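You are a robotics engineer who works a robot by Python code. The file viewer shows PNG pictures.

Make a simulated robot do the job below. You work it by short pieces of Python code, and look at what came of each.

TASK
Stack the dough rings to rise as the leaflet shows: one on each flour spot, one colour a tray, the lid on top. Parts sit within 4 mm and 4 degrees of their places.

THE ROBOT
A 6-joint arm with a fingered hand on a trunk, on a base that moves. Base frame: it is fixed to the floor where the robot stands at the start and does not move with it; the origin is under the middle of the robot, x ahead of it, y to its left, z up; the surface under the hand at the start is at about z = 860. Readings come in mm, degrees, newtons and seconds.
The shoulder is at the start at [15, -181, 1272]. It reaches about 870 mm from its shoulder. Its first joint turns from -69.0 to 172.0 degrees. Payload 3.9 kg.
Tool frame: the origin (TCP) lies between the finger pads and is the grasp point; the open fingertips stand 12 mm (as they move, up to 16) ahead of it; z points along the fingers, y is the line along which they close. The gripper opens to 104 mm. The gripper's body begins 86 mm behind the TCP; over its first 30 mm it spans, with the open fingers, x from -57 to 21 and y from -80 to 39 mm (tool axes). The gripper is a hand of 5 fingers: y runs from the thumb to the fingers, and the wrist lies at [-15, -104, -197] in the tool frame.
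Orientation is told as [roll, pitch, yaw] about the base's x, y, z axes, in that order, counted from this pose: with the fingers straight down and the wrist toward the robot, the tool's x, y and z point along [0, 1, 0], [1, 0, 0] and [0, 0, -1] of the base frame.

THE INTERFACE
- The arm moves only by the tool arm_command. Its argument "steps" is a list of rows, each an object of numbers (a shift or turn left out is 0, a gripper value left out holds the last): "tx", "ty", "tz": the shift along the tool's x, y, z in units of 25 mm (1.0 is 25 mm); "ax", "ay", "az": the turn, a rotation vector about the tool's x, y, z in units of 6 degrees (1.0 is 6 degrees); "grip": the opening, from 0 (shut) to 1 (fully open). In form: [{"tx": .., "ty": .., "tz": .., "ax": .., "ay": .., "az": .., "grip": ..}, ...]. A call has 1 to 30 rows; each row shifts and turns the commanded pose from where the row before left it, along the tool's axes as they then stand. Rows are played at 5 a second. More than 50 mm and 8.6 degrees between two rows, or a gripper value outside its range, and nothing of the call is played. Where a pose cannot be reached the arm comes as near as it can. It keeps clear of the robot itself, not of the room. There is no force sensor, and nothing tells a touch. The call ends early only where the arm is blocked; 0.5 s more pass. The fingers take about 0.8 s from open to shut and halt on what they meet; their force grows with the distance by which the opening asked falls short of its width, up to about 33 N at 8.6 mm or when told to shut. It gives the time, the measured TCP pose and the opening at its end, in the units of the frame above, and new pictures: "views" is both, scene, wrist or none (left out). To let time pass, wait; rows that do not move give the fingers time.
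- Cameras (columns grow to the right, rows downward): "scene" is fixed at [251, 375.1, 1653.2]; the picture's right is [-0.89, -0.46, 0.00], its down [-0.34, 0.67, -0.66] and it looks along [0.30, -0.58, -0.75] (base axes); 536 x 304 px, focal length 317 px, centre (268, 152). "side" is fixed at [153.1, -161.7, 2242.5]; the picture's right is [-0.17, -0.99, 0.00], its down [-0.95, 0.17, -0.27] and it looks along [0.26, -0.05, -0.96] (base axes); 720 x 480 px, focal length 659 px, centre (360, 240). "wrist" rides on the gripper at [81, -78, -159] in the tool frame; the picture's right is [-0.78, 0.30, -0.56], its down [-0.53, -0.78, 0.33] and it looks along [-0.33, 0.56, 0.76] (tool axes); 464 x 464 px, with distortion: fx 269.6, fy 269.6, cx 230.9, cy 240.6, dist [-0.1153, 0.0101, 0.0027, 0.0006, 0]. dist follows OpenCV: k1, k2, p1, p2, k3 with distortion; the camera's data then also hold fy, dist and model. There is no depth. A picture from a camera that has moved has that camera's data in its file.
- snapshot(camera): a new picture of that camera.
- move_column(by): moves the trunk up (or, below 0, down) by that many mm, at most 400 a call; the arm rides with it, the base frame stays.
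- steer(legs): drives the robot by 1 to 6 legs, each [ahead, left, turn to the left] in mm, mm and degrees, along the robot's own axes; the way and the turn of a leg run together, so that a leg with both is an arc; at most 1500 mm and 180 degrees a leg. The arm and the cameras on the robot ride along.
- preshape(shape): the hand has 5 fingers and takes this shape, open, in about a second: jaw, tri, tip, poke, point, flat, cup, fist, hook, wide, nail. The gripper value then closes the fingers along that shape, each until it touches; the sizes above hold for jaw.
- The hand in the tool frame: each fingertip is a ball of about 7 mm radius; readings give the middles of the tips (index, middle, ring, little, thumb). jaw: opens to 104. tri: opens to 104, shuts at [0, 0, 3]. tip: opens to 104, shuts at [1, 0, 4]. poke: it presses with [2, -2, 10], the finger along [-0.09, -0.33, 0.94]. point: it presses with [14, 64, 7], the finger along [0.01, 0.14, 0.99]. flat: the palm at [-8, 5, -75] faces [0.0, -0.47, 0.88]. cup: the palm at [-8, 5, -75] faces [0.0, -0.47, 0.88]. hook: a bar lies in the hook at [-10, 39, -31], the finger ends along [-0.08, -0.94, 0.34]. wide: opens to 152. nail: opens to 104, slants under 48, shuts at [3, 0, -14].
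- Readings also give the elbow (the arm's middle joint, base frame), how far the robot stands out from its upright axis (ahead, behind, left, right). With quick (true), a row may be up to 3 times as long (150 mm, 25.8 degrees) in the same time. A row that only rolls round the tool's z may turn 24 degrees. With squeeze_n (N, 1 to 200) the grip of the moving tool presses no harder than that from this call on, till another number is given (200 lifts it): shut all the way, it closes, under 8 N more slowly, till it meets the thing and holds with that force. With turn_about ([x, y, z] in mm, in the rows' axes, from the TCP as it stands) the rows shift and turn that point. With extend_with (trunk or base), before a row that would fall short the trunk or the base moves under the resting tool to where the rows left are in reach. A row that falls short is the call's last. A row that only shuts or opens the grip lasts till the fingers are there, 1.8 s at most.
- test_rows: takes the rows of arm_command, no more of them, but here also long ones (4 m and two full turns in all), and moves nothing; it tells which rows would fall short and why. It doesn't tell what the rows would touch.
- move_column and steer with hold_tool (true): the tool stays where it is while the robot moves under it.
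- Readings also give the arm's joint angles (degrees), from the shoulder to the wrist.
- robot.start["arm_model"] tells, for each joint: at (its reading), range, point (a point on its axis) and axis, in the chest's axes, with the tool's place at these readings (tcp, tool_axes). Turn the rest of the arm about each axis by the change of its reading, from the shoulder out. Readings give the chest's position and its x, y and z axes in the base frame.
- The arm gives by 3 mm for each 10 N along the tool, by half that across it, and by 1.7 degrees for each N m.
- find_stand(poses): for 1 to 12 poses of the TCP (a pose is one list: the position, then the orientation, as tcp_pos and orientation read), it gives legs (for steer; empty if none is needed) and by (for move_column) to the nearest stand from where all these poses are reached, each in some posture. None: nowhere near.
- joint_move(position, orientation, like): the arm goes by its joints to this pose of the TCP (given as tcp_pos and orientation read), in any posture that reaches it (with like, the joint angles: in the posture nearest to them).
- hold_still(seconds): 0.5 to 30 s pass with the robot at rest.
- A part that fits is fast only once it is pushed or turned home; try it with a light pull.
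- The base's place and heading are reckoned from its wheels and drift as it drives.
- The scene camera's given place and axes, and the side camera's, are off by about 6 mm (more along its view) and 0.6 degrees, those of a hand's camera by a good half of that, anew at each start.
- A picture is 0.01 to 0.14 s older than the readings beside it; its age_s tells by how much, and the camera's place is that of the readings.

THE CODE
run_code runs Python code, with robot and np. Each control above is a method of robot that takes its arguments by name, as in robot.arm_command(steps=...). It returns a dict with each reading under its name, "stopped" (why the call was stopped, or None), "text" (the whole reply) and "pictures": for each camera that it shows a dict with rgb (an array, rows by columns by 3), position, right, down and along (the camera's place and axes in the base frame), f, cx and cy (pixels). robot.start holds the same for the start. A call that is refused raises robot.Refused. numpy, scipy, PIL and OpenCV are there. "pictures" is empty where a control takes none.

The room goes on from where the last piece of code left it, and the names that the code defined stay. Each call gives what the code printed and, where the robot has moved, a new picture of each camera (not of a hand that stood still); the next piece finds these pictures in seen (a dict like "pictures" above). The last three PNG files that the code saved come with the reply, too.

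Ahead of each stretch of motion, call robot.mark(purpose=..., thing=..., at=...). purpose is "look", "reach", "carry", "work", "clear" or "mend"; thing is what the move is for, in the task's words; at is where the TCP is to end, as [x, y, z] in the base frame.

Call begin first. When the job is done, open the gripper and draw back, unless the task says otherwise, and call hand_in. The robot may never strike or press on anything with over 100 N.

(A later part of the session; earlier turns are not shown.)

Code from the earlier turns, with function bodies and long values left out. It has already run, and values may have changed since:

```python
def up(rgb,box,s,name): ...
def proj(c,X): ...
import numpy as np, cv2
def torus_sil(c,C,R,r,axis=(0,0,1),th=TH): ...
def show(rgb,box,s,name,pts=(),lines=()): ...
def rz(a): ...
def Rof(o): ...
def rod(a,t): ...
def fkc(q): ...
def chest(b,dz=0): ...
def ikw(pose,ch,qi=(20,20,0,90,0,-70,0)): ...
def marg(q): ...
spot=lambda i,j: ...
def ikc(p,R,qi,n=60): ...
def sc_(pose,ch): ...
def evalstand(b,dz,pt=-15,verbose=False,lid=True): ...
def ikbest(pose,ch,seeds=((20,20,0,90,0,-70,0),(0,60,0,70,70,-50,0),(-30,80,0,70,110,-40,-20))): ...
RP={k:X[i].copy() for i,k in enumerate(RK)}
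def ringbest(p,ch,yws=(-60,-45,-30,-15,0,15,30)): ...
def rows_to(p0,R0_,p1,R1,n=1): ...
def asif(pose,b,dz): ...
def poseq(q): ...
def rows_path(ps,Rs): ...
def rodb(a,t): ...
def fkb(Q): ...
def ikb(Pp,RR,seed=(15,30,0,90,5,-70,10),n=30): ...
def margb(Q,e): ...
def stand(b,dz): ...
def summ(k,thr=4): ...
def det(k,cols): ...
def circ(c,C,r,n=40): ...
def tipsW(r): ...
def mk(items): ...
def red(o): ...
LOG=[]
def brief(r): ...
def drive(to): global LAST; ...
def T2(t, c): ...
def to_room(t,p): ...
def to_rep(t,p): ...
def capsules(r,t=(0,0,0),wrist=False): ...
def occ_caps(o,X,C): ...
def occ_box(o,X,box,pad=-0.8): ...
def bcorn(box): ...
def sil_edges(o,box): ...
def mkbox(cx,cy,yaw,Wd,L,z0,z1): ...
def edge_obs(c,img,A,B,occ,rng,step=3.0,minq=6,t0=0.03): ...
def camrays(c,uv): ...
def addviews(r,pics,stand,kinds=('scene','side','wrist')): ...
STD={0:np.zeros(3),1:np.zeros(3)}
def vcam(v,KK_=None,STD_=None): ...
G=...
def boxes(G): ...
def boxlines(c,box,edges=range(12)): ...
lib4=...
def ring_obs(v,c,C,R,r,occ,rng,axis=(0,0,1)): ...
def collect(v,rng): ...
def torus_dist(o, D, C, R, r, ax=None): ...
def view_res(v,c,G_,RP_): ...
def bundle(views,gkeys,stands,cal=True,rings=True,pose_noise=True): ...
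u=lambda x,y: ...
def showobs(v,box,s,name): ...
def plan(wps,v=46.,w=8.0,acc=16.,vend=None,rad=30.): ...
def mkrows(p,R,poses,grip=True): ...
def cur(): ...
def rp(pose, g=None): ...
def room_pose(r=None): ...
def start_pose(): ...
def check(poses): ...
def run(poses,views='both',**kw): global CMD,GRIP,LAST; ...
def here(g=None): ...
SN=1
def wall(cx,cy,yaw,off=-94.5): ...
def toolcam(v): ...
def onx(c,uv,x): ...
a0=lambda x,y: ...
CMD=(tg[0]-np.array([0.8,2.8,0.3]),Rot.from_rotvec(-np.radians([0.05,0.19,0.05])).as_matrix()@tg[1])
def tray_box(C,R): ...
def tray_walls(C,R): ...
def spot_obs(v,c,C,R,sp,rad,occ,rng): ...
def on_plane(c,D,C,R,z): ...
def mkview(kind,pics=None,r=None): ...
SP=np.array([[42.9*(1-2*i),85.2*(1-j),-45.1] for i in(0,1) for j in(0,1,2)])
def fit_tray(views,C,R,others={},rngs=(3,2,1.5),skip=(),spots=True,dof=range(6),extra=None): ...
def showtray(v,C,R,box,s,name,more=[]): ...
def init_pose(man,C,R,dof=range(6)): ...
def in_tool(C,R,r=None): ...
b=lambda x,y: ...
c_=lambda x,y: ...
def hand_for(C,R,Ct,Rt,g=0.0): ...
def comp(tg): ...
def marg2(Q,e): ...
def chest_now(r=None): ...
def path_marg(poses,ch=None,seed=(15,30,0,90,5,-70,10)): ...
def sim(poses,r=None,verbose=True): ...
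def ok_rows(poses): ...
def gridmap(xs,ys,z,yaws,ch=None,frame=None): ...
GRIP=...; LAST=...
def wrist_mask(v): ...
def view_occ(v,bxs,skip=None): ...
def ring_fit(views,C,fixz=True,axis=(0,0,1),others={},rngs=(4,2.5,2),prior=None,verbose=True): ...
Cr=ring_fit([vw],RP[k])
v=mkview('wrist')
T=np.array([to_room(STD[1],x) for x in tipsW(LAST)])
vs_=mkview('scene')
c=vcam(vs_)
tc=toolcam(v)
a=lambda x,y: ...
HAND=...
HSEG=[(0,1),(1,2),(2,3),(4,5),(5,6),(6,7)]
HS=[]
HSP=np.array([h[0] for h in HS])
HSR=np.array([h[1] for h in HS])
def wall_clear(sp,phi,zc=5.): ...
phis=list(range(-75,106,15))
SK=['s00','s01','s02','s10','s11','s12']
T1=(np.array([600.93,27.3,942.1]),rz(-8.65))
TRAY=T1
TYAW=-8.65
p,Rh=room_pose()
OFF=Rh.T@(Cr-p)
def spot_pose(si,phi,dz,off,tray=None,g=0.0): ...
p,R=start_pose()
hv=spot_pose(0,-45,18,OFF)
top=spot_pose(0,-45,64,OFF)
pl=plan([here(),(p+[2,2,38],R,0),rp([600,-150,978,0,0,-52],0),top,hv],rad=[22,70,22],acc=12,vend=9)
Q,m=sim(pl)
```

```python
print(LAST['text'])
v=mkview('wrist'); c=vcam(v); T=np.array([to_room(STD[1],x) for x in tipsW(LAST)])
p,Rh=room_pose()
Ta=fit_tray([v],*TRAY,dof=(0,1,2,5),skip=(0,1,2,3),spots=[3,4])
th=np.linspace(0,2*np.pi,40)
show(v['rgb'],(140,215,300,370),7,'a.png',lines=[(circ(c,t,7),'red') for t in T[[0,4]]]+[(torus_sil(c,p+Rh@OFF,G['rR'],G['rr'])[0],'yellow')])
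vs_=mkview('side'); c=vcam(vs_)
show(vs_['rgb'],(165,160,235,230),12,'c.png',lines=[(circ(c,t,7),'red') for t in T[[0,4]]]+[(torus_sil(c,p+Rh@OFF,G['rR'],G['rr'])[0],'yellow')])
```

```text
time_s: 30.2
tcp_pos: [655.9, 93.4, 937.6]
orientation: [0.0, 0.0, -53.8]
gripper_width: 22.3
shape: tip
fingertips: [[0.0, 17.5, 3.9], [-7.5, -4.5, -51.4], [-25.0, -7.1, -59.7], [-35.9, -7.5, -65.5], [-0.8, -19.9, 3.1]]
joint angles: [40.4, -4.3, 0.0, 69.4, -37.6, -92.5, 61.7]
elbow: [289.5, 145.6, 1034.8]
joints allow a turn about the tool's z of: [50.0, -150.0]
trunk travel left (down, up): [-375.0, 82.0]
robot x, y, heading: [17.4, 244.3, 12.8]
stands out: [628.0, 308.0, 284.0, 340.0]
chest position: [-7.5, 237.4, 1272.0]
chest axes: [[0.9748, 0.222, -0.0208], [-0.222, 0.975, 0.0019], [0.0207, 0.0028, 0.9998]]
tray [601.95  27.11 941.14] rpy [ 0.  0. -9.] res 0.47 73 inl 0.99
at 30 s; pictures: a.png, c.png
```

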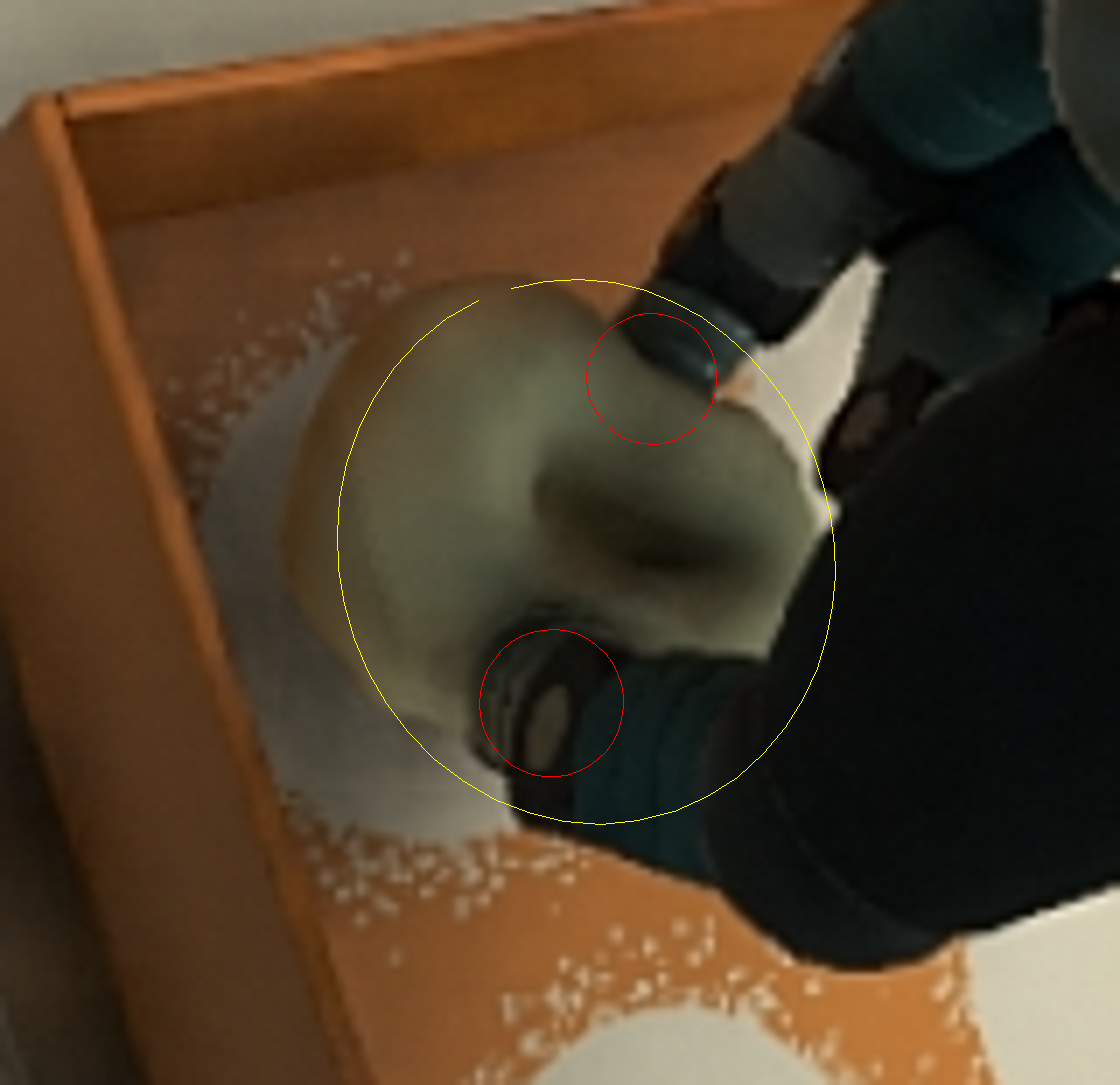

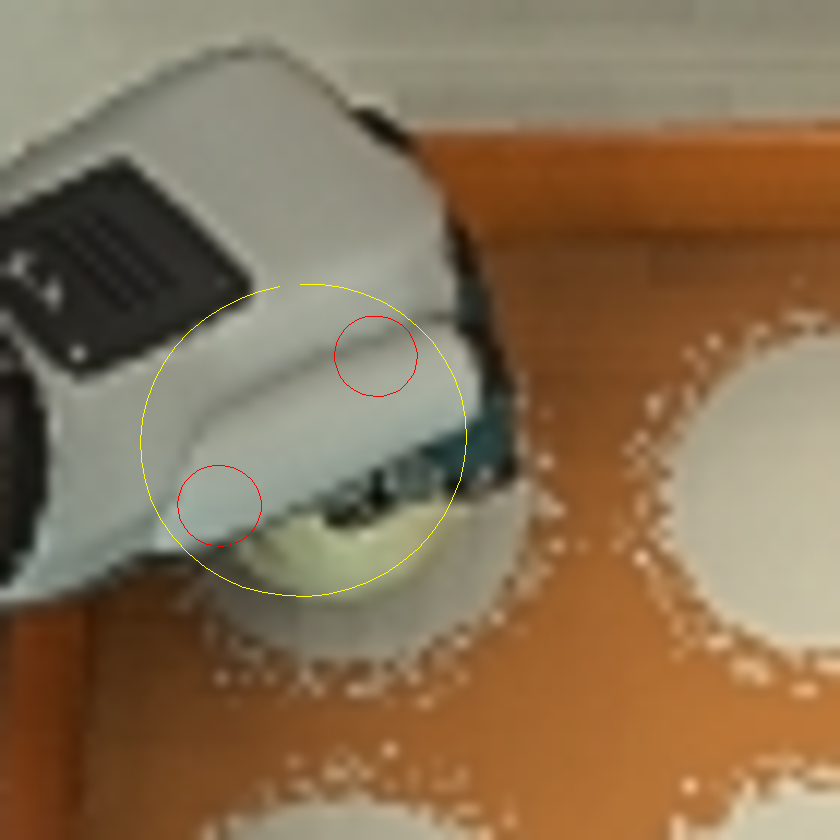

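```python
OFF=np.array([0.3,-1.2,5.5])
tg=comp(spot_pose(0,-45,0.5,OFF,(Ta[0]*[1,1,0]+[0,0,941.8],Ta[1]),0.25))
pl=plan([here(0.25),tg],v=10,acc=8,vend=6)+[(tg[0],tg[1],0.45),(tg[0],tg[1],0.62)]
robot.mark(purpose='carry',thing='cream ring',at=[float(x) for x in tg[0]])
r=run(pl); print(r['fingertips'])
up(r['pictures']['wrist']['rgb'],(140,215,300,370),6,'a.png')
```

```text
t 32.3 room [657.98 102.63 915.8 ] [  0.1    0.1  -54.13] err [-0.61  0.65  0.74] [ 0.14 -0.02 -0.02] w 64.4 q [ 39.  -4.   0.  67. -37. -90.  64.] chest z 1272.0
[[-0.4, 38.7, 4.0], [-8.3, -4.1, -47.9], [-24.5, -6.3, -55.4], [-35.7, -8.1, -61.7], [0.1, -40.2, 3.3]]
at 32 s; pictures: scene, wrist, side, a.png
```

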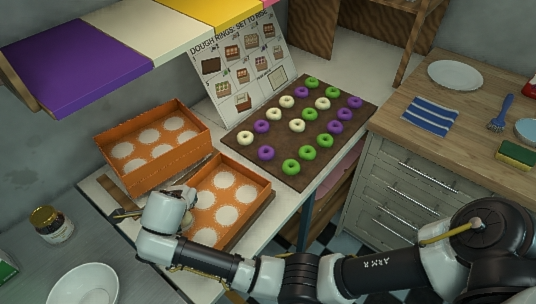

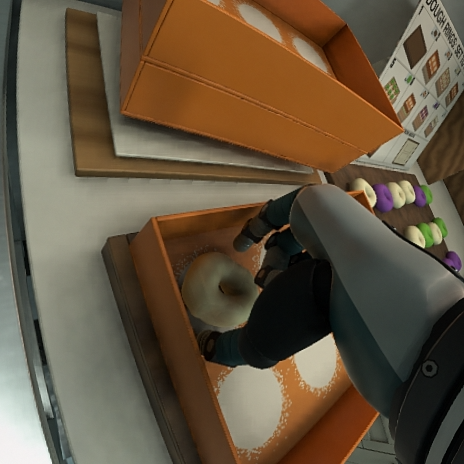

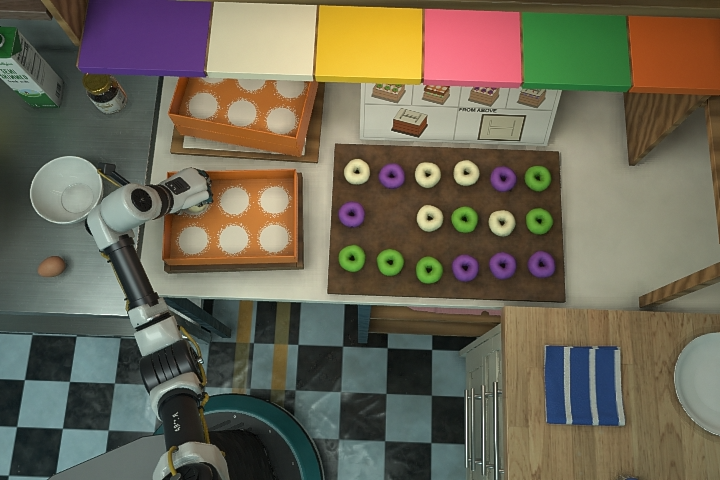

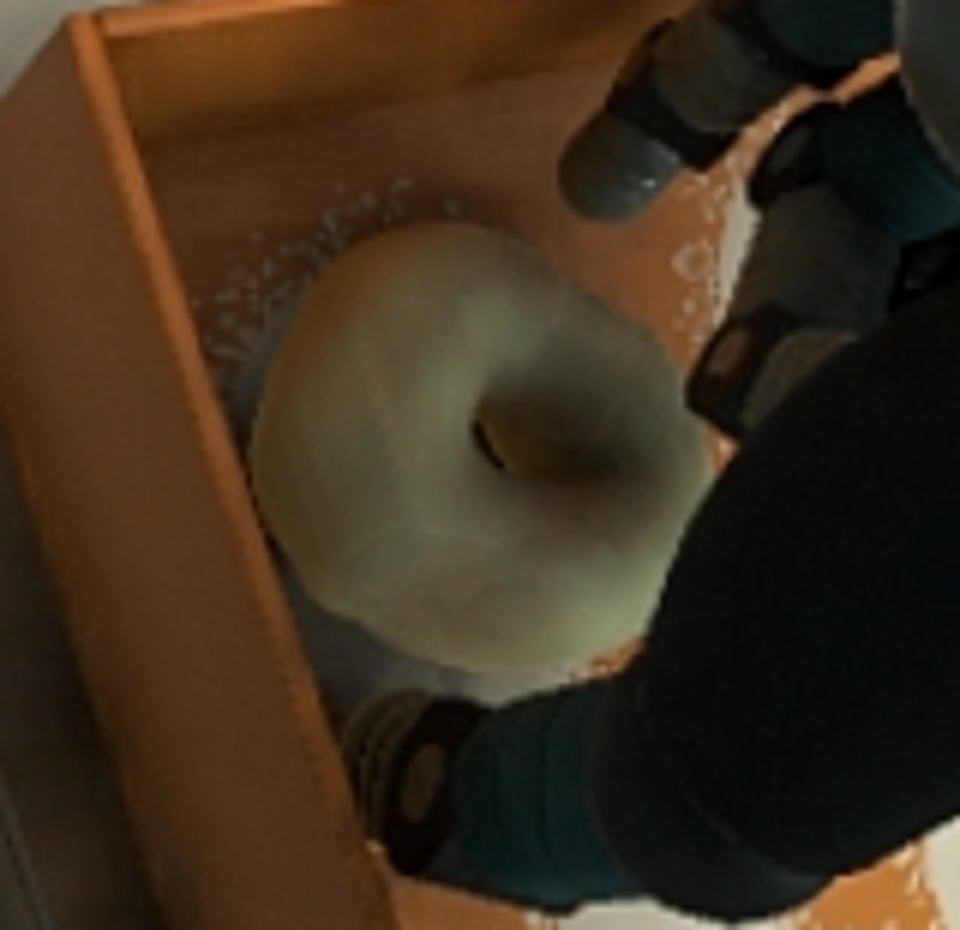

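```python
def ring_pose(C,yaw,dz,g,off=np.array([0,-0.8,4.5])):
    Rh=Rof([0,0,yaw]); p=np.array([C[0],C[1],G['rz']+dz])-Rh@off; t=STD[SN]; return (to_rep(t,p),rz(-t[2])@Rh,g)
BIAS=np.array([0.3,0.8,1.8])
def unb(w): return (w[0]-BIAS,w[1],w[2])
k=(0,0); yw=-5
p,R=start_pose(); g=unb(ring_pose(RP[k],yw,0,0.68))
pl=plan([here(),(p+[0,0,62],R,0.62),rp([640,-150,972,0,0,-15],0.68),unb(ring_pose(RP[k],yw,52,0.68)),g],rad=[18,60,25],acc=14,vend=9)
Q,m=sim(pl); print(np.array([to_room(STD[1],x[0]) for x in pl]).round().tolist())
if m.min()>0 and ok_rows(pl):
    robot.mark(purpose='reach',thing='cream ring',at=[float(x) for x in g[0]])
    r=run(pl); print(r['fingertips'])
    up(r['pictures']['side']['rgb'],(160,160,310,280),7,'a.png')
```

```text
rows 15 margin 11.4 at 0 [ 40.  -3.   0.  67. -37. -91.  63.] maxdq 12.4 end [ 38.  44.   0.  48.  41. -57. -11.]
[[659.0, 102.0, 925.0], [659.0, 102.0, 947.0], [658.0, 94.0, 975.0], [655.0, 54.0, 976.0], [652.0, 11.0, 975.0], [649.0, -31.0, 974.0], [646.0, -74.0, 974.0], [643.0, -116.0, 972.0], [645.0, -157.0, 967.0], [653.0, -198.0, 958.0], [662.0, -233.0, 947.0], [666.0, -248.0, 929.0], [666.0, -250.0, 908.0], [666.0, -250.0, 895.0], [666.0, -250.0, 890.0]]
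t 36.4 room [ 666.12 -248.44  893.9 ] [-0.3   0.   -5.23] err [-0.09  1.32  4.05] [-0.3   0.03 -0.23] w 70.3 q [ 35.  45.   0.  54.  40. -59.  -7.] chest z 1270.9
[[-0.5, 42.2, 3.9], [-8.3, -4.1, -47.9], [-24.5, -6.3, -55.4], [-35.7, -8.1, -61.7], [-0.1, -43.9, 3.0]]
Traceback (most recent call last):
  File "code51", line 13, in <module>
    up(r['pictures']['side']['rgb'],(160,160,310,280),7,'a.png')
       ~~~~~~~~~~~~~^^^^^^^^
KeyError: 'side'
at 36 s; pictures: scene, wrist, side
```

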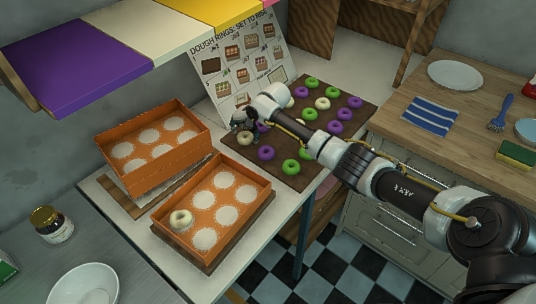

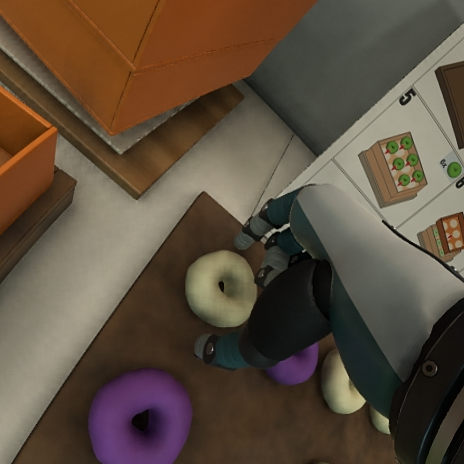

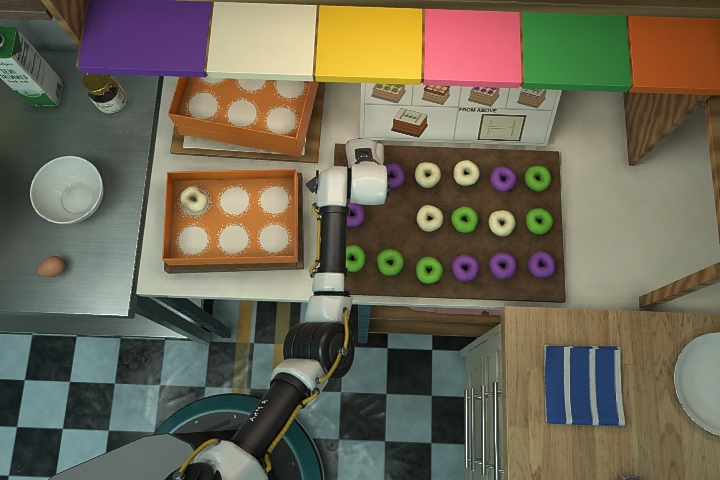

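```python
def check_ring(si,views,tray=None,save=None):
    C,R=tray or TRAY; X=C+R@(SP[si]+[0,0,14.4]); walls={i:b for i,b in enumerate(tray_walls(C,R))}
    Y=ring_fit(views,X,others=walls,rngs=(5,3,2.5),verbose=False); d=R.T@(Y-X); print(SK[si],'off',d[:2].round(1),'n',[len(v['robs']) for v in views]); return d
vs=[mkview(k) for k in ('scene','side','wrist')]
TF=fit_tray(vs[:2],*TRAY,skip=(0,1,2,3),spots=[1,2,3,4,5],dof=(0,1,2,5))
check_ring(0,vs[:2]); check_ring(0,vs[1:2])
X=TRAY[0]+TRAY[1]@(SP[0]+[0,0,14.4])
show(vs[1]['rgb'],(165,170,255,230),12,'a.png',lines=[(torus_sil(vcam(vs[1]),X,G['rR'],G['rr'])[0],'red')])
show(vs[0]['rgb'],(150,195,225,245),12,'b.png',lines=[(torus_sil(vcam(vs[0]),X,G['rR'],G['rr'])[0],'red')])
Cr=ring_fit([vs[2]],RP[k]); p,Rh=room_pose(); print(RP[k],'in tool',Rh.T@(Cr-p))
```

```text
tray [601.07  27.48 940.13] rpy [ 0.    0.   -8.73] res 0.57 497 inl 0.87
s00 off [-0.1 -0.3] n [48, 38]
s00 off [-1.5  1.2] n [39]
ring [ 666.5  -249.64  887.15] n [38] res 0.67
[ 665.71 -248.89  887.15] in tool [-1.13  0.49  6.76]
at 36 s; pictures: a.png, b.png
```

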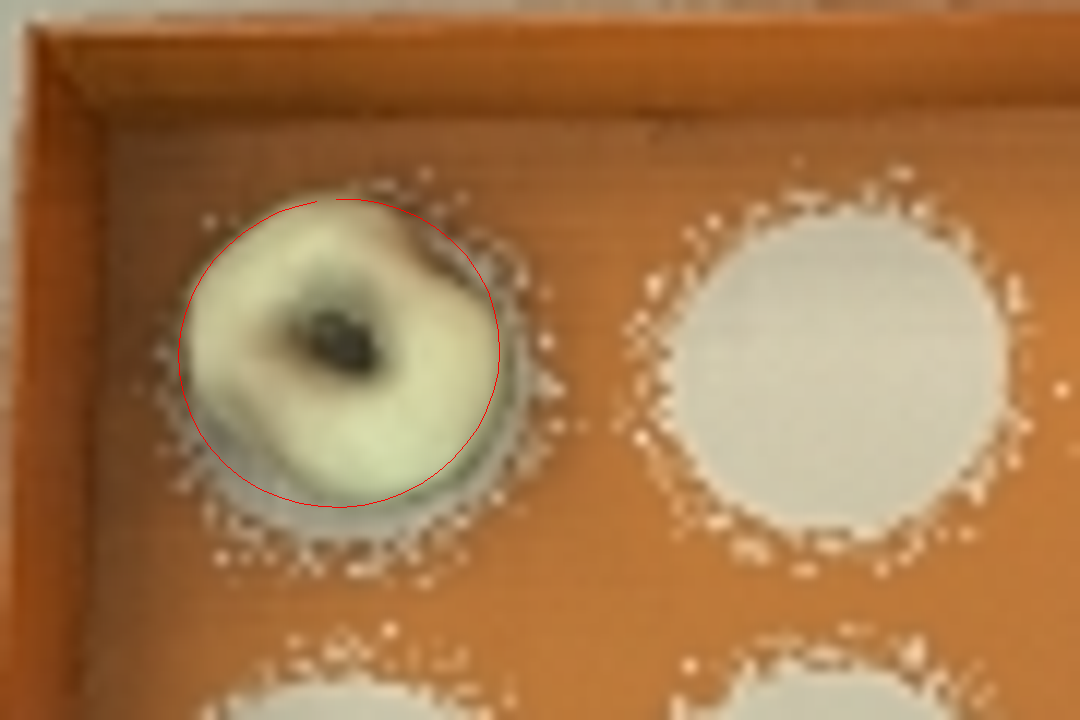

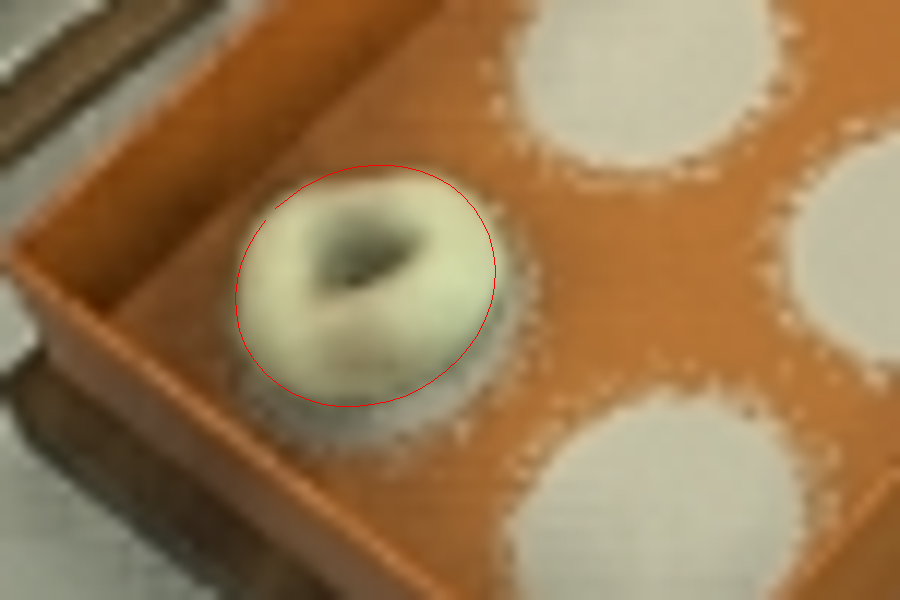

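```python
p,R=start_pose(); p2=p+R@[-1.0,1.2,3.6]
robot.mark(purpose='reach',thing='cream ring',at=[float(x) for x in p2])
r=run([(p2,R,0.58),(p2,R,0.465)]); print(r['fingertips'])
up(r['pictures']['wrist']['rgb'],(160,215,300,370),6,'a.png')
```

```text
t 37.7 room [ 665.62 -249.14  890.3 ] [-0.3   0.   -5.23] err [-1.69  1.73  4.05] [-0.3   0.03 -0.23] w 49.6 q [ 35.  45.   0.  53.  40. -58.  -8.] chest z 1270.9
[[-0.7, 30.7, 4.2], [-8.5, -4.1, -50.0], [-25.1, -6.9, -57.5], [-34.9, -7.7, -64.7], [0.3, -33.6, 1.8]]
at 38 s; pictures: scene, wrist, side, a.png
```

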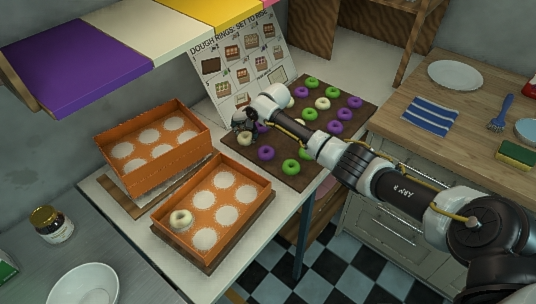

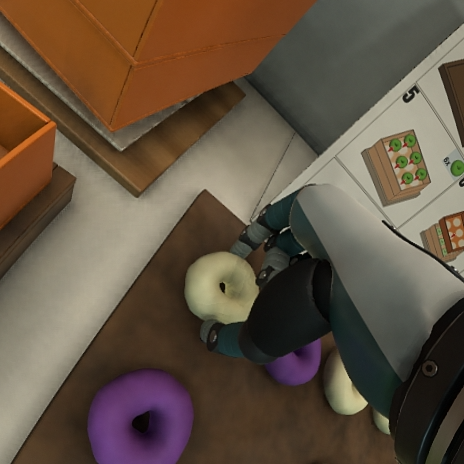

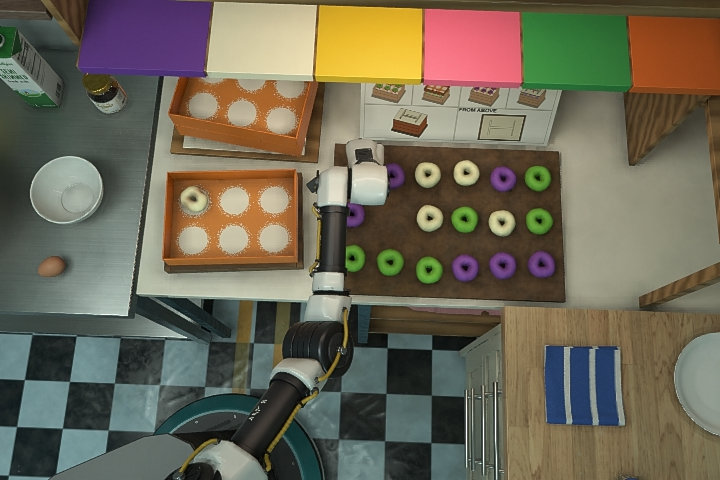

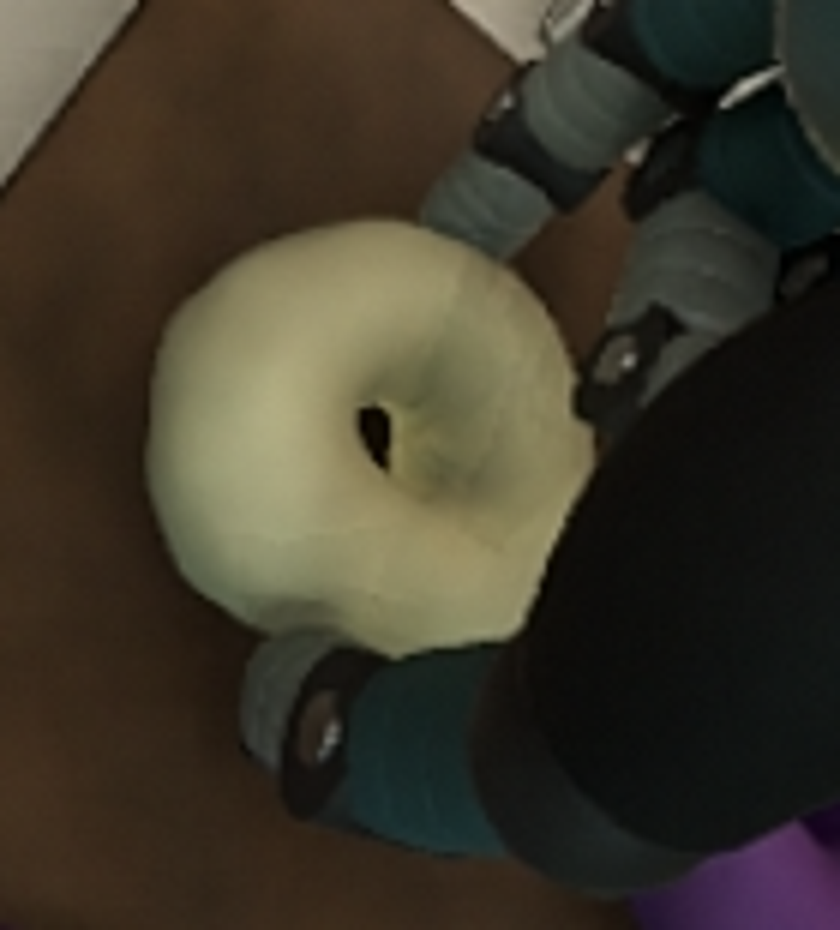

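```python
v=mkview('wrist'); Cr=ring_fit([v],Cr); p,Rh=room_pose(); OFF=Rh.T@(Cr-p); print('in tool',OFF)
p,R=start_pose(); tg=(p+[-3,4,30],R,GRIP)
robot.mark(purpose='carry',thing='cream ring',at=[float(x) for x in tg[0]])
r=run(plan([here(),tg],v=14,acc=8)); print(r['fingertips'])
v=mkview('wrist',r['pictures']); p,Rh=room_pose(); C_=ring_fit([v],p+Rh@OFF); print('in tool',Rh.T@(C_-p))
up(r['pictures']['wrist']['rgb'],(160,215,300,370),6,'a.png')
```

```text
ring not seen
in tool [-0.4   0.92  3.15]
t 39.1 room [ 665.2  -244.94  918.6 ] [-0.3   0.   -5.23] err [0.91 1.93 2.35] [-0.3   0.03 -0.23] w 44.3 q [ 34.  46.   0.  59.  40. -62.  -4.] chest z 1270.9
[[0.5, 29.6, 4.1], [-7.6, -4.3, -48.1], [-24.9, -7.8, -56.7], [-35.7, -8.0, -63.6], [-0.4, -30.9, 2.1]]
ring not seen
in tool [-0.4   0.92  3.15]
at 39 s; pictures: scene, wrist, side, a.png
```

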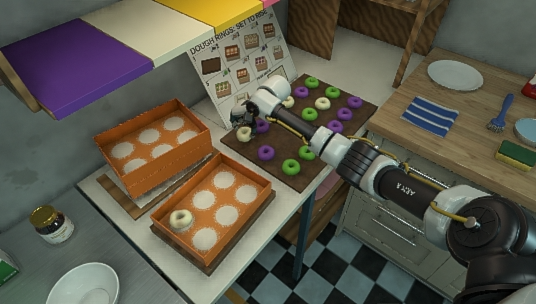

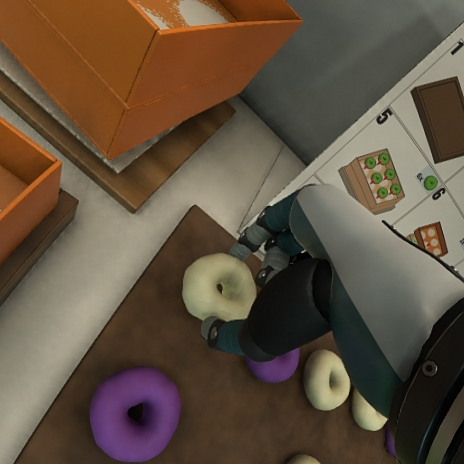

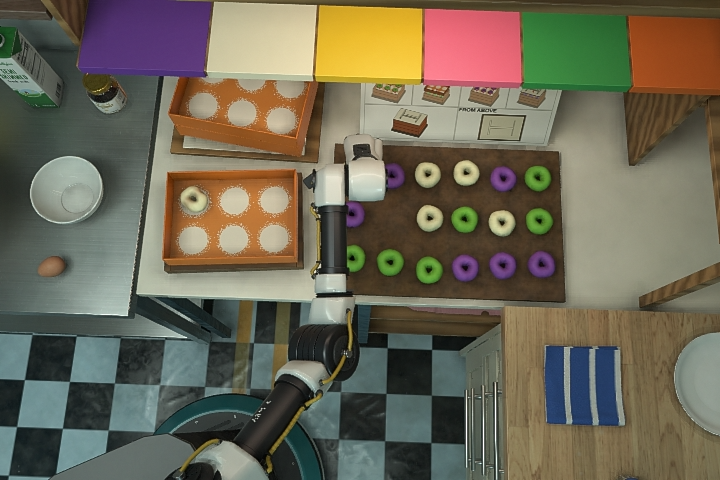

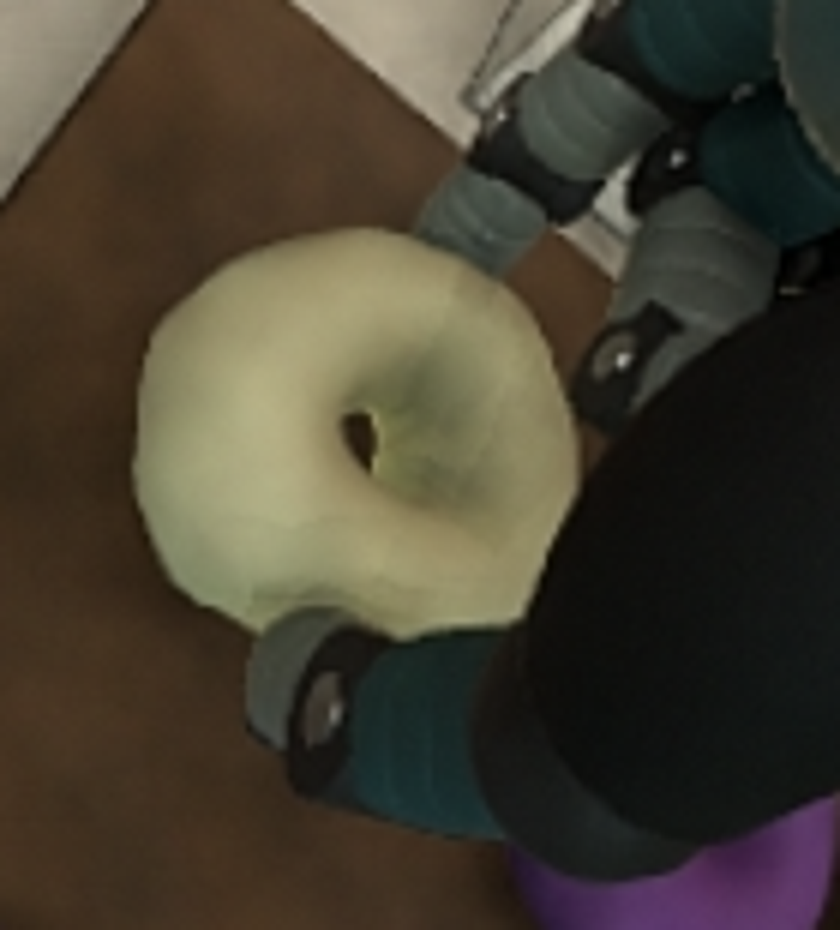

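```python
exec(lib4.replace('ok.sum()>=20','ok.sum()>=12').split('def collect')[0].split('def ring_obs')[1].join(['def ring_obs','']))
OFF=np.array([0,0,5.5])
hv=unb(spot_pose(3,40,14,OFF,g=GRIP)); top=unb(spot_pose(3,40,62,OFF,g=GRIP))
pl=plan([here(),rp([635,-175,970,0,0,2],GRIP),rp([605,-40,980,0,0,20],GRIP),top,hv],rad=[40,60,20],acc=12,vend=9)
Q,m=sim(pl); print(np.array([to_room(STD[1],x[0]) for x in pl]).round().tolist())
if m.min()>0 and ok_rows(pl):
    robot.mark(purpose='carry',thing='cream ring',at=[float(x) for x in hv[0]])
    r=run(pl); print(r['fingertips'])
    v=mkview('wrist',r['pictures']); p,Rh=room_pose(); C_=ring_fit([v],p+Rh@OFF); print('in tool',Rh.T@(C_-p))
    Ta=fit_tray([v],*TRAY,dof=(0,1,2,5),skip=(0,1,2,3),spots=[1,2,4,5])
    show(v['rgb'],(130,200,300,370),6,'a.png',pts=[(v['robs'],'red')],lines=[(torus_sil(vcam(v),C_,G['rR'],G['rr'])[0],'yellow')])
```

```text
rows 14 margin 18.8 at 10 [ 23.  16.   0. 112.  26. -96.  -7.] maxdq 9.7 end [ 19.  14.   0. 109.  24. -90. -10.]
[[662.0, -240.0, 921.0], [655.0, -225.0, 933.0], [645.0, -200.0, 951.0], [633.0, -164.0, 968.0], [623.0, -121.0, 974.0], [613.0, -78.0, 977.0], [604.0, -34.0, 979.0], [594.0, 9.0, 979.0], [585.0, 53.0, 978.0], [576.0, 92.0, 978.0], [572.0, 115.0, 969.0], [571.0, 117.0, 948.0], [571.0, 117.0, 934.0], [571.0, 117.0, 929.0]]
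t 42.8 room [570.8  117.52 932.  ] [ 0.    0.1  31.47] err [-0.23  0.34  2.9 ] [-0.05  0.09  0.12] w 43.5 q [ 20.  14.   0. 110.  24. -91. -10.] chest z 1271.1
[[0.5, 29.6, 4.1], [-7.6, -4.3, -48.1], [-24.9, -7.8, -56.7], [-35.7, -8.0, -63.6], [0.3, -30.1, 2.0]]
ring [566.76 115.85 926.5 ] n [24] res 0.64
in tool [ 0.69 -4.31  5.51]
tray [601.16  26.9  941.8 ] rpy [ 0.    0.   -8.93] res 0.56 112 inl 0.96
at 43 s; pictures: scene, wrist, side, a.png
```

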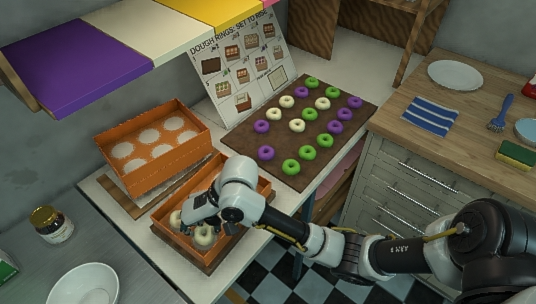

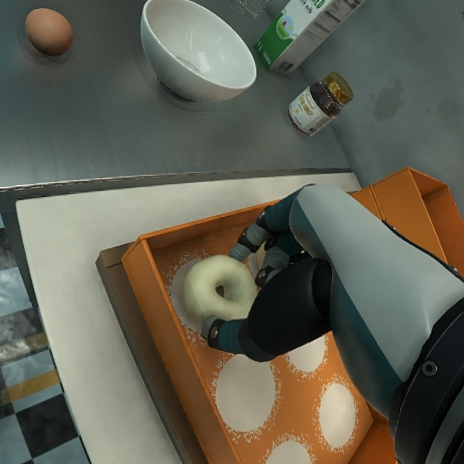

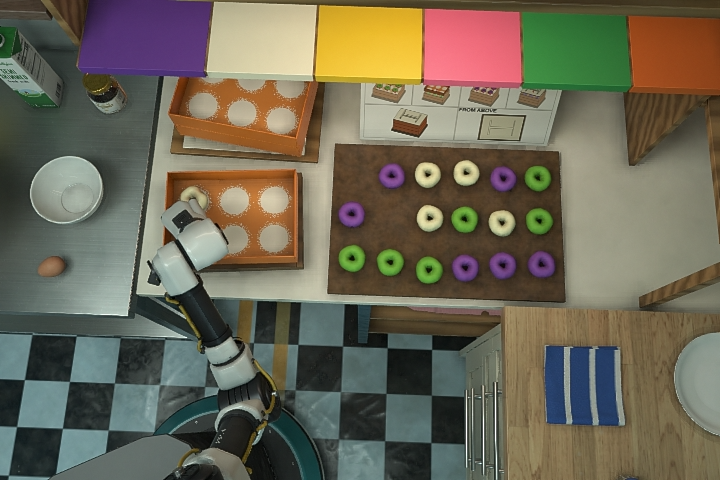

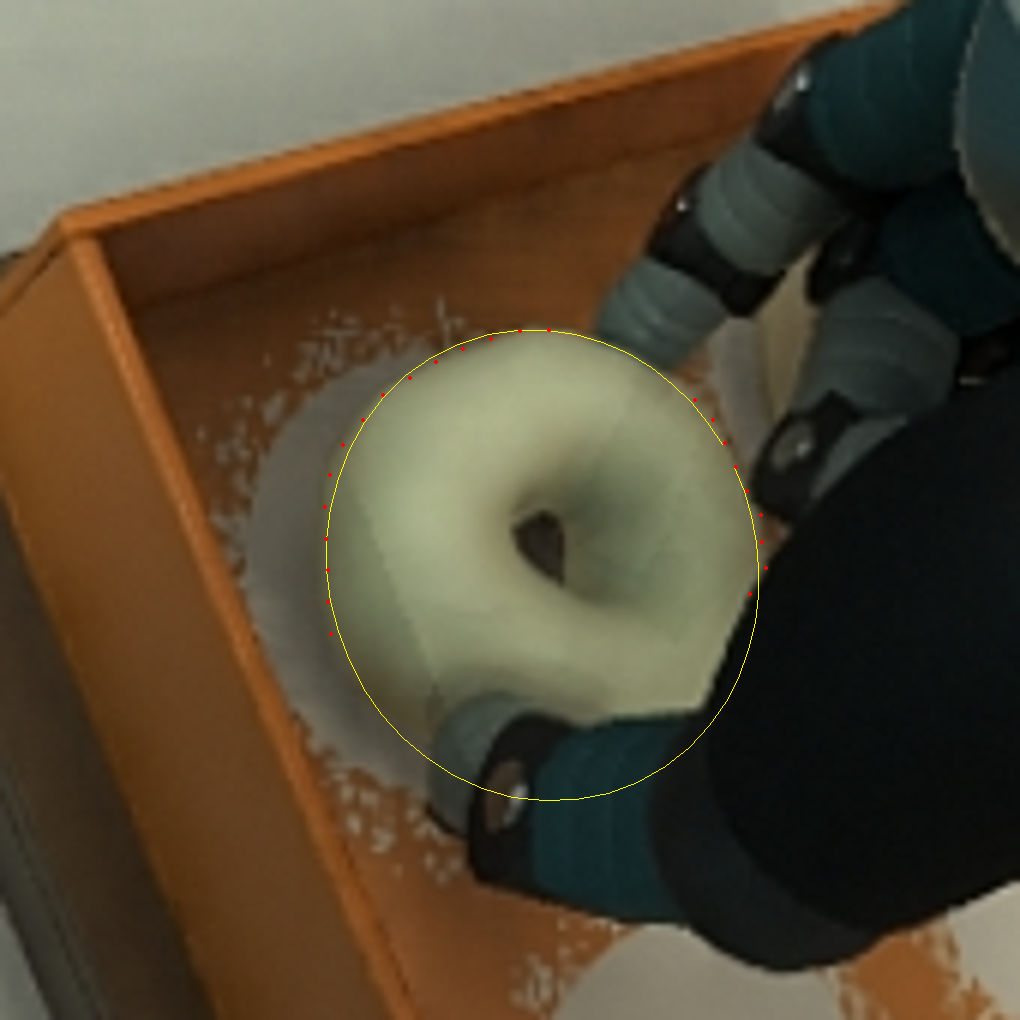

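```python
OFF=np.array([0.2,-0.3,6.0])
def set_down(si,phi,off,tray,rise=60,nxt=None):
    tg=comp(spot_pose(si,phi,0.0,off,tray,GRIP))
    pl=plan([here(),tg],v=9,acc=8,vend=6)+[(tg[0],tg[1],GRIP),(tg[0],tg[1],0.61)]
    robot.mark(purpose='carry',thing=THING,at=[float(x) for x in tg[0]])
    return run(pl,views='wrist')
THING='cream ring'
r=set_down(3,40,OFF,(np.r_[Ta[0][:2],941.9],rz(-8.8)))
v=mkview('wrist',r['pictures']); check_ring(3,[v],(np.r_[Ta[0][:2],941.9],rz(-8.8)))
p,R=start_pose(); tg=(p+[0,0,64],R,0.66)
robot.mark(purpose='clear',thing=THING,at=[float(x) for x in tg[0]])
r=run(plan([here(),(p+[0,0,45],R,0.61),tg],v=30,acc=12),views=None)
def spot_room(si,phi,z): X=TRAY[0]+TRAY[1]@SP[si]; return [X[0],X[1],z,0,0,TYAW+phi]
def mk2(items):
    IP=np.array([p for v in items.values() for p in v],float); IR=np.array([Rof(p[3:]) for p in IP]); ks=[k for k,v in items.items() for p in v]
    ix={k:[i for i,kk in enumerate(ks) if kk==k] for k in items}
    def st(b,dz):
        cp,Cx=chest(b,dz); Q,e=ikb((IP[:,:3]-cp)@Cx,Cx.T@IR); m=marg2(Q,e)
        return {k:(m[ix[k]].reshape(2,-1).min(0) if len(ix[k])>1 else m[ix[k]]) for k in items}
    return st
PH={0:(-45,42),1:(-60,-45,45,60,80),2:(-45,45),3:(-45,40),4:(-60,-45,45,60,80),5:(-45,45)}
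YR=[-65,-50,-35,-20,-5,10,25,40]
def search(rings,spots,zf,grid,extra={},n=5):
    it=dict(extra)
    for k in rings: it[k]=[[RP[k][0],RP[k][1],z,0,0,y] for z in (890,945) for y in YR]
    for si in spots: it[SK[si]]=[spot_room(si,ph,z) for z in (zf,zf+64) for ph in PH[si]]
    st=mk2(it); out={b:st(b[:3],b[3]) for b in grid}
    L=sorted(out,key=lambda b:-min(v.max() for v in out[b].values()))
    for b in L[:n]: print(b,{a:int(v.max()) for a,v in out[b].items()})
    for a,v in out[L[0]].items(): print('  ',a,np.maximum(v,-9).astype(int))
    return L,out
import itertools
L,out=search([(0,2),(0,3),(1,2),(1,4)],[1,2,4,5],916,list(itertools.product((-20,10,40),(50,80,110,140),(6,10,14,18),(0,))))
```

```text
t 44.5 room [571.71 116.63 915.1 ] [ 0.1   0.2  31.07] err [-0.68 -0.68  0.8 ] [-0.07  0.31 -0.01] w 65.6 q [ 18.  13.   0. 108.  23. -88. -11.] chest z 1271.1
s10 off [-3.7 -1.8] n [27]
t 45.9 room [572.61 117.23 979.3 ] [ 0.1   0.2  30.97] err [ 0.22 -0.08  1.  ] [-0.07  0.31 -0.11] w 70.5 q [ 24.  15.   0. 113.  25. -99.  -7.] chest z 1271.1
(10, 110, 10, 0) {(0, 2): 23, (0, 3): 14, (1, 2): 26, (1, 4): 9, 's01': 19, 's02': 21, 's11': 10, 's12': 15}
(-20, 80, 10, 0) {(0, 2): 20, (0, 3): 11, (1, 2): 34, (1, 4): 24, 's01': 18, 's02': 23, 's11': 9, 's12': 15}
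(-20, 50, 10, 0) {(0, 2): 23, (0, 3): 16, (1, 2): 32, (1, 4): 25, 's01': 16, 's02': 19, 's11': 9, 's12': 12}
(10, 110, 6, 0) {(0, 2): 21, (0, 3): 10, (1, 2): 35, (1, 4): 26, 's01': 15, 's02': 21, 's11': 7, 's12': 13}
(40, 140, 6, 0) {(0, 2): 23, (0, 3): 13, (1, 2): 27, (1, 4): 16, 's01': 15, 's02': 19, 's11': 7, 's12': 14}
   (0, 2) [18 21 23 23 22 17 -7 -9]
   (0, 3) [ 8 13 14 13 -8 -9 -9 -9]
   (1, 2) [20 26 14 -9 -9 -9  9 18]
   (1, 4) [ 9 -9 -9 -9 -9  6 -9 -9]
   s01 [ 0  0 15 19 14]
   s02 [ 7 21]
   s11 [-9 -9  7 10  5]
   s12 [-2 15]
at 46 s; pictures: scene, wrist, side
```

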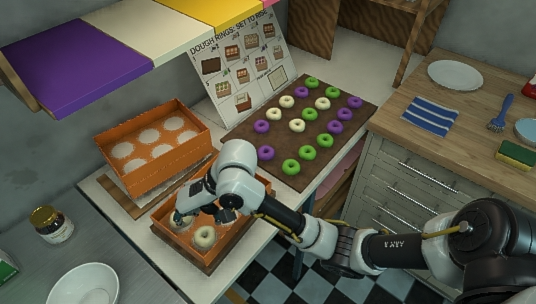

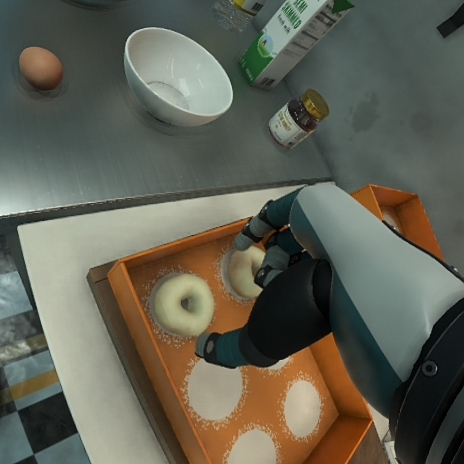

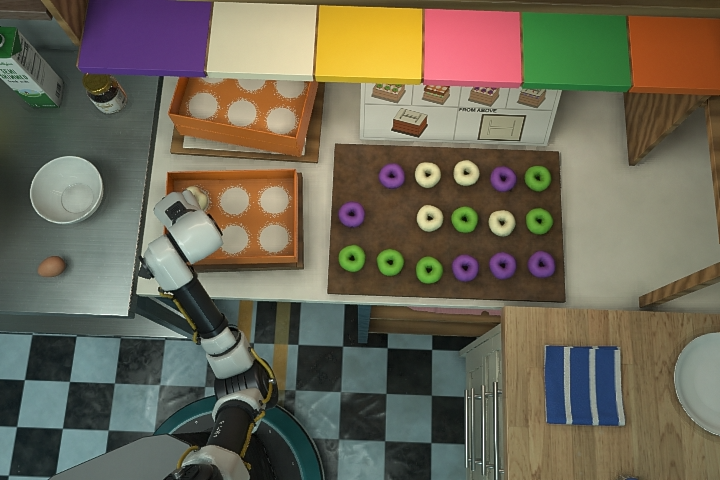

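```python
vs=[mkview(k) for k in ('scene','side','wrist')]
Ta=fit_tray([vs[2]],*TRAY,dof=(0,1,2,5),skip=(0,1,2,3),spots=[1,2,4,5])
d1=check_ring(3,[vs[2]],Ta); d2=check_ring(3,[vs[0]]); 
X=Ta[0]+Ta[1]@(SP[3]+[0,0,14.4]); c=vcam(vs[2]); th=np.linspace(0,2*np.pi,40)
sp=proj(c,Ta[0]+(SP[3]+30.5*np.c_[np.cos(th),np.sin(th),0*th])@Ta[1].T)
show(vs[2]['rgb'],(130,230,280,360),7,'a.png',pts=[(vs[2]['robs'],'red')],lines=[(torus_sil(c,X,G['rR'],G['rr'])[0],'yellow'),(sp,'cyan')])
X=TRAY[0]+TRAY[1]@(SP[3]+[0,0,14.4])
show(vs[0]['rgb'],(180,215,230,260),14,'b.png',pts=[(vs[0]['robs'],'red')],lines=[(torus_sil(vcam(vs[0]),X,G['rR'],G['rr'])[0],'yellow')])
print(LOG[-2]['fingertips'])
up(LOG[-2]['pictures']['wrist']['rgb'],(150,215,300,370),5,'c.png')
```

```text
tray [599.27  28.38 942.51] rpy [ 0.    0.   -8.37] res 0.62 132 inl 0.91
s10 off [-0.6 -3.4] n [43]
s10 off [-1.7 -2.1] n [47]
[[0.7, 39.5, 3.6], [-7.7, -4.2, -46.4], [-24.8, -6.6, -57.1], [-37.7, -8.8, -62.2], [0.4, -40.2, 3.1]]
at 46 s; pictures: a.png, b.png, c.png
```

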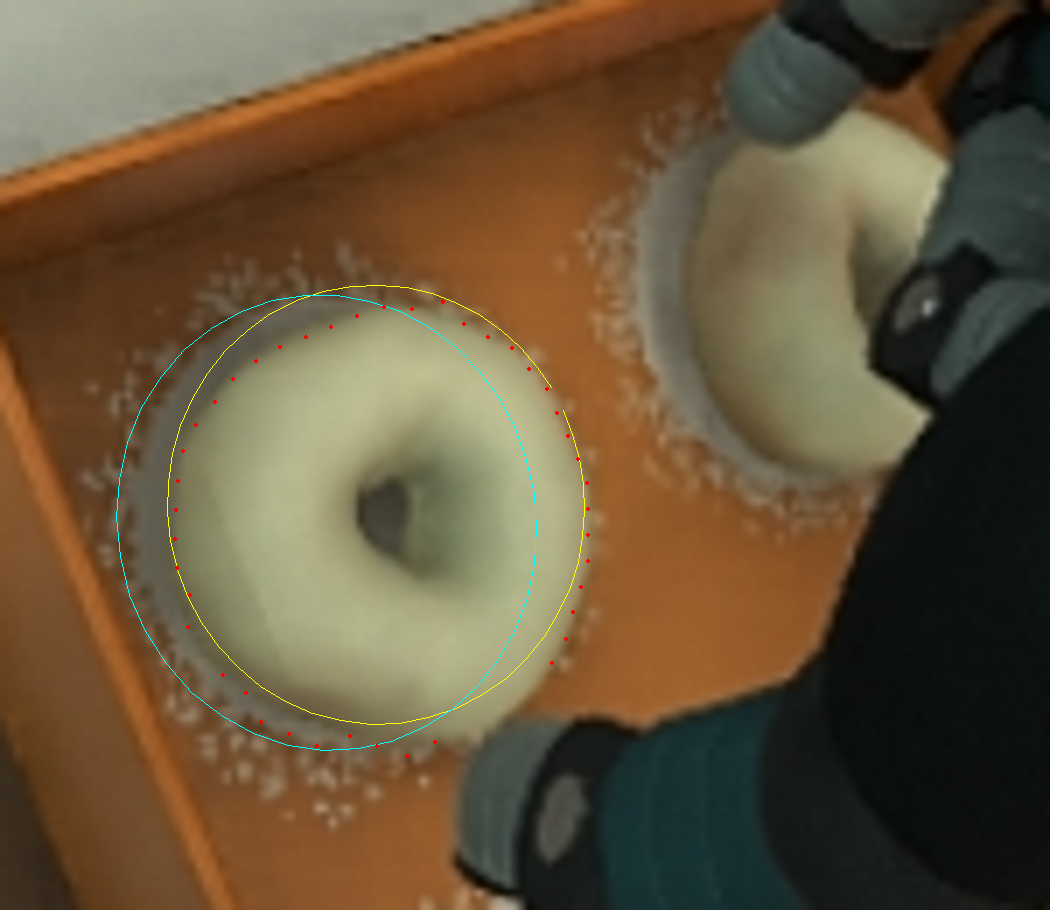

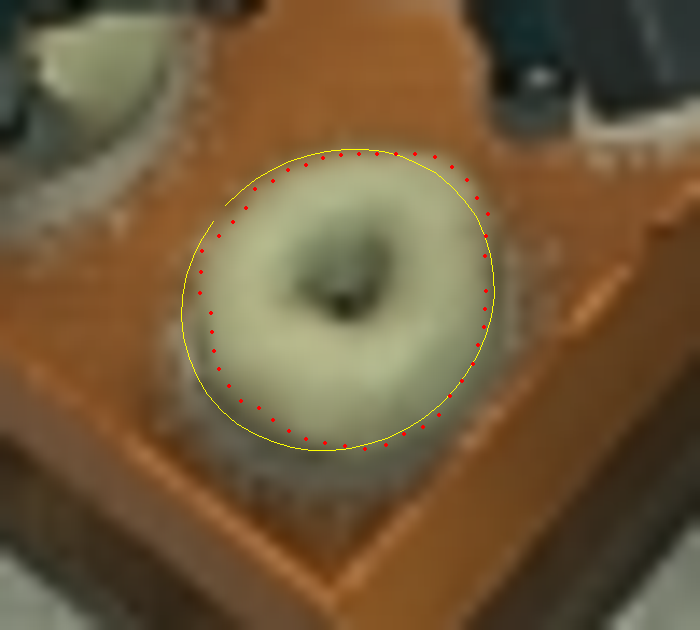

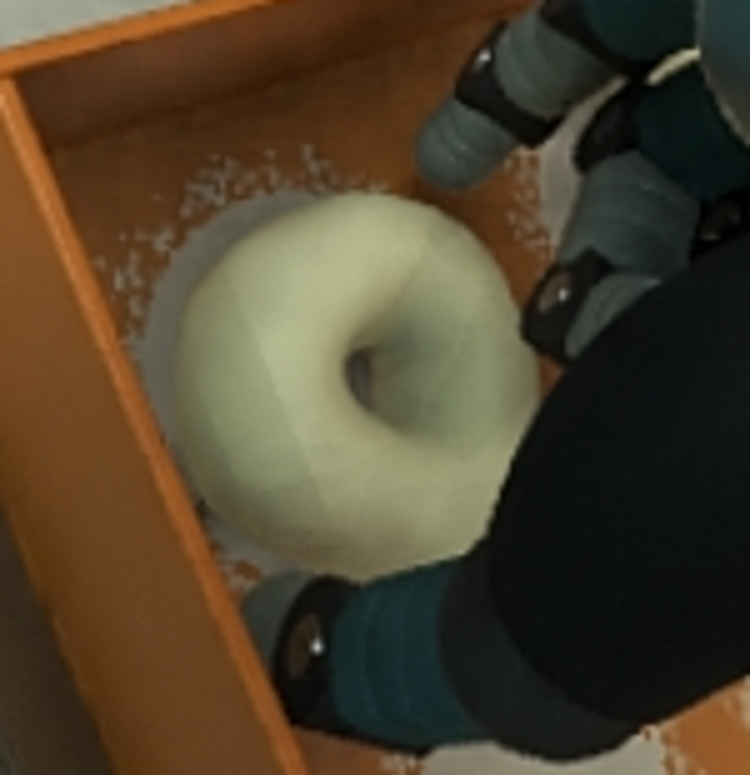

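```python
def stand_room():
    b=LAST['robot x, y, heading']; t=STD[SN]; return np.r_[to_room(t,[b[0],b[1],0])[:2],b[2]+t[2]]
def go_stand(b,purpose,thing):
    global SN,CMD
    t=STD[SN]; tr=np.r_[to_rep(t,[b[0],b[1],0])[:2],b[2]-t[2]]; b0=np.array(LAST['robot x, y, heading'])
    mv=lambda p,b1:rz(b1[2]-b0[2])@(np.array(p)-[b0[0],b0[1],0])+[b1[0],b1[1],0]
    robot.mark(purpose=purpose,thing=thing,at=[float(x) for x in mv(LAST['tcp_pos'],tr)])
    p0,R0_=cur(); dp=R0_.T@(CMD[0]-p0); dR=R0_.T@CMD[1]
    r=drive(tr); p1,R1=cur(); CMD=(p1+R1@dp,R1@dR)
    SN+=1; STD[SN]=STD[SN-1].copy(); return r
print(stand_room())
r=go_stand((-12,80,9.5),'reach','cream ring')
```

```text
[ 18.36 253.93  13.07]
{'stopped': None, 'time_s': 47.6, 'tcp_pos': [530.5, -95.5, 980.5], 'orientation': [0.2, 0.0, 27.1], 'gripper_width': 70.5, 'joint angles': [24.4, 14.0, 0.0, 112.9, 24.4, -98.9, -7.3], 'robot x, y, heading': [-16.2, 78.5, 9.3], 'chest position': [-37.5, 67.9, 1272.3]}
at 48 s; pictures: scene, wrist, side
```

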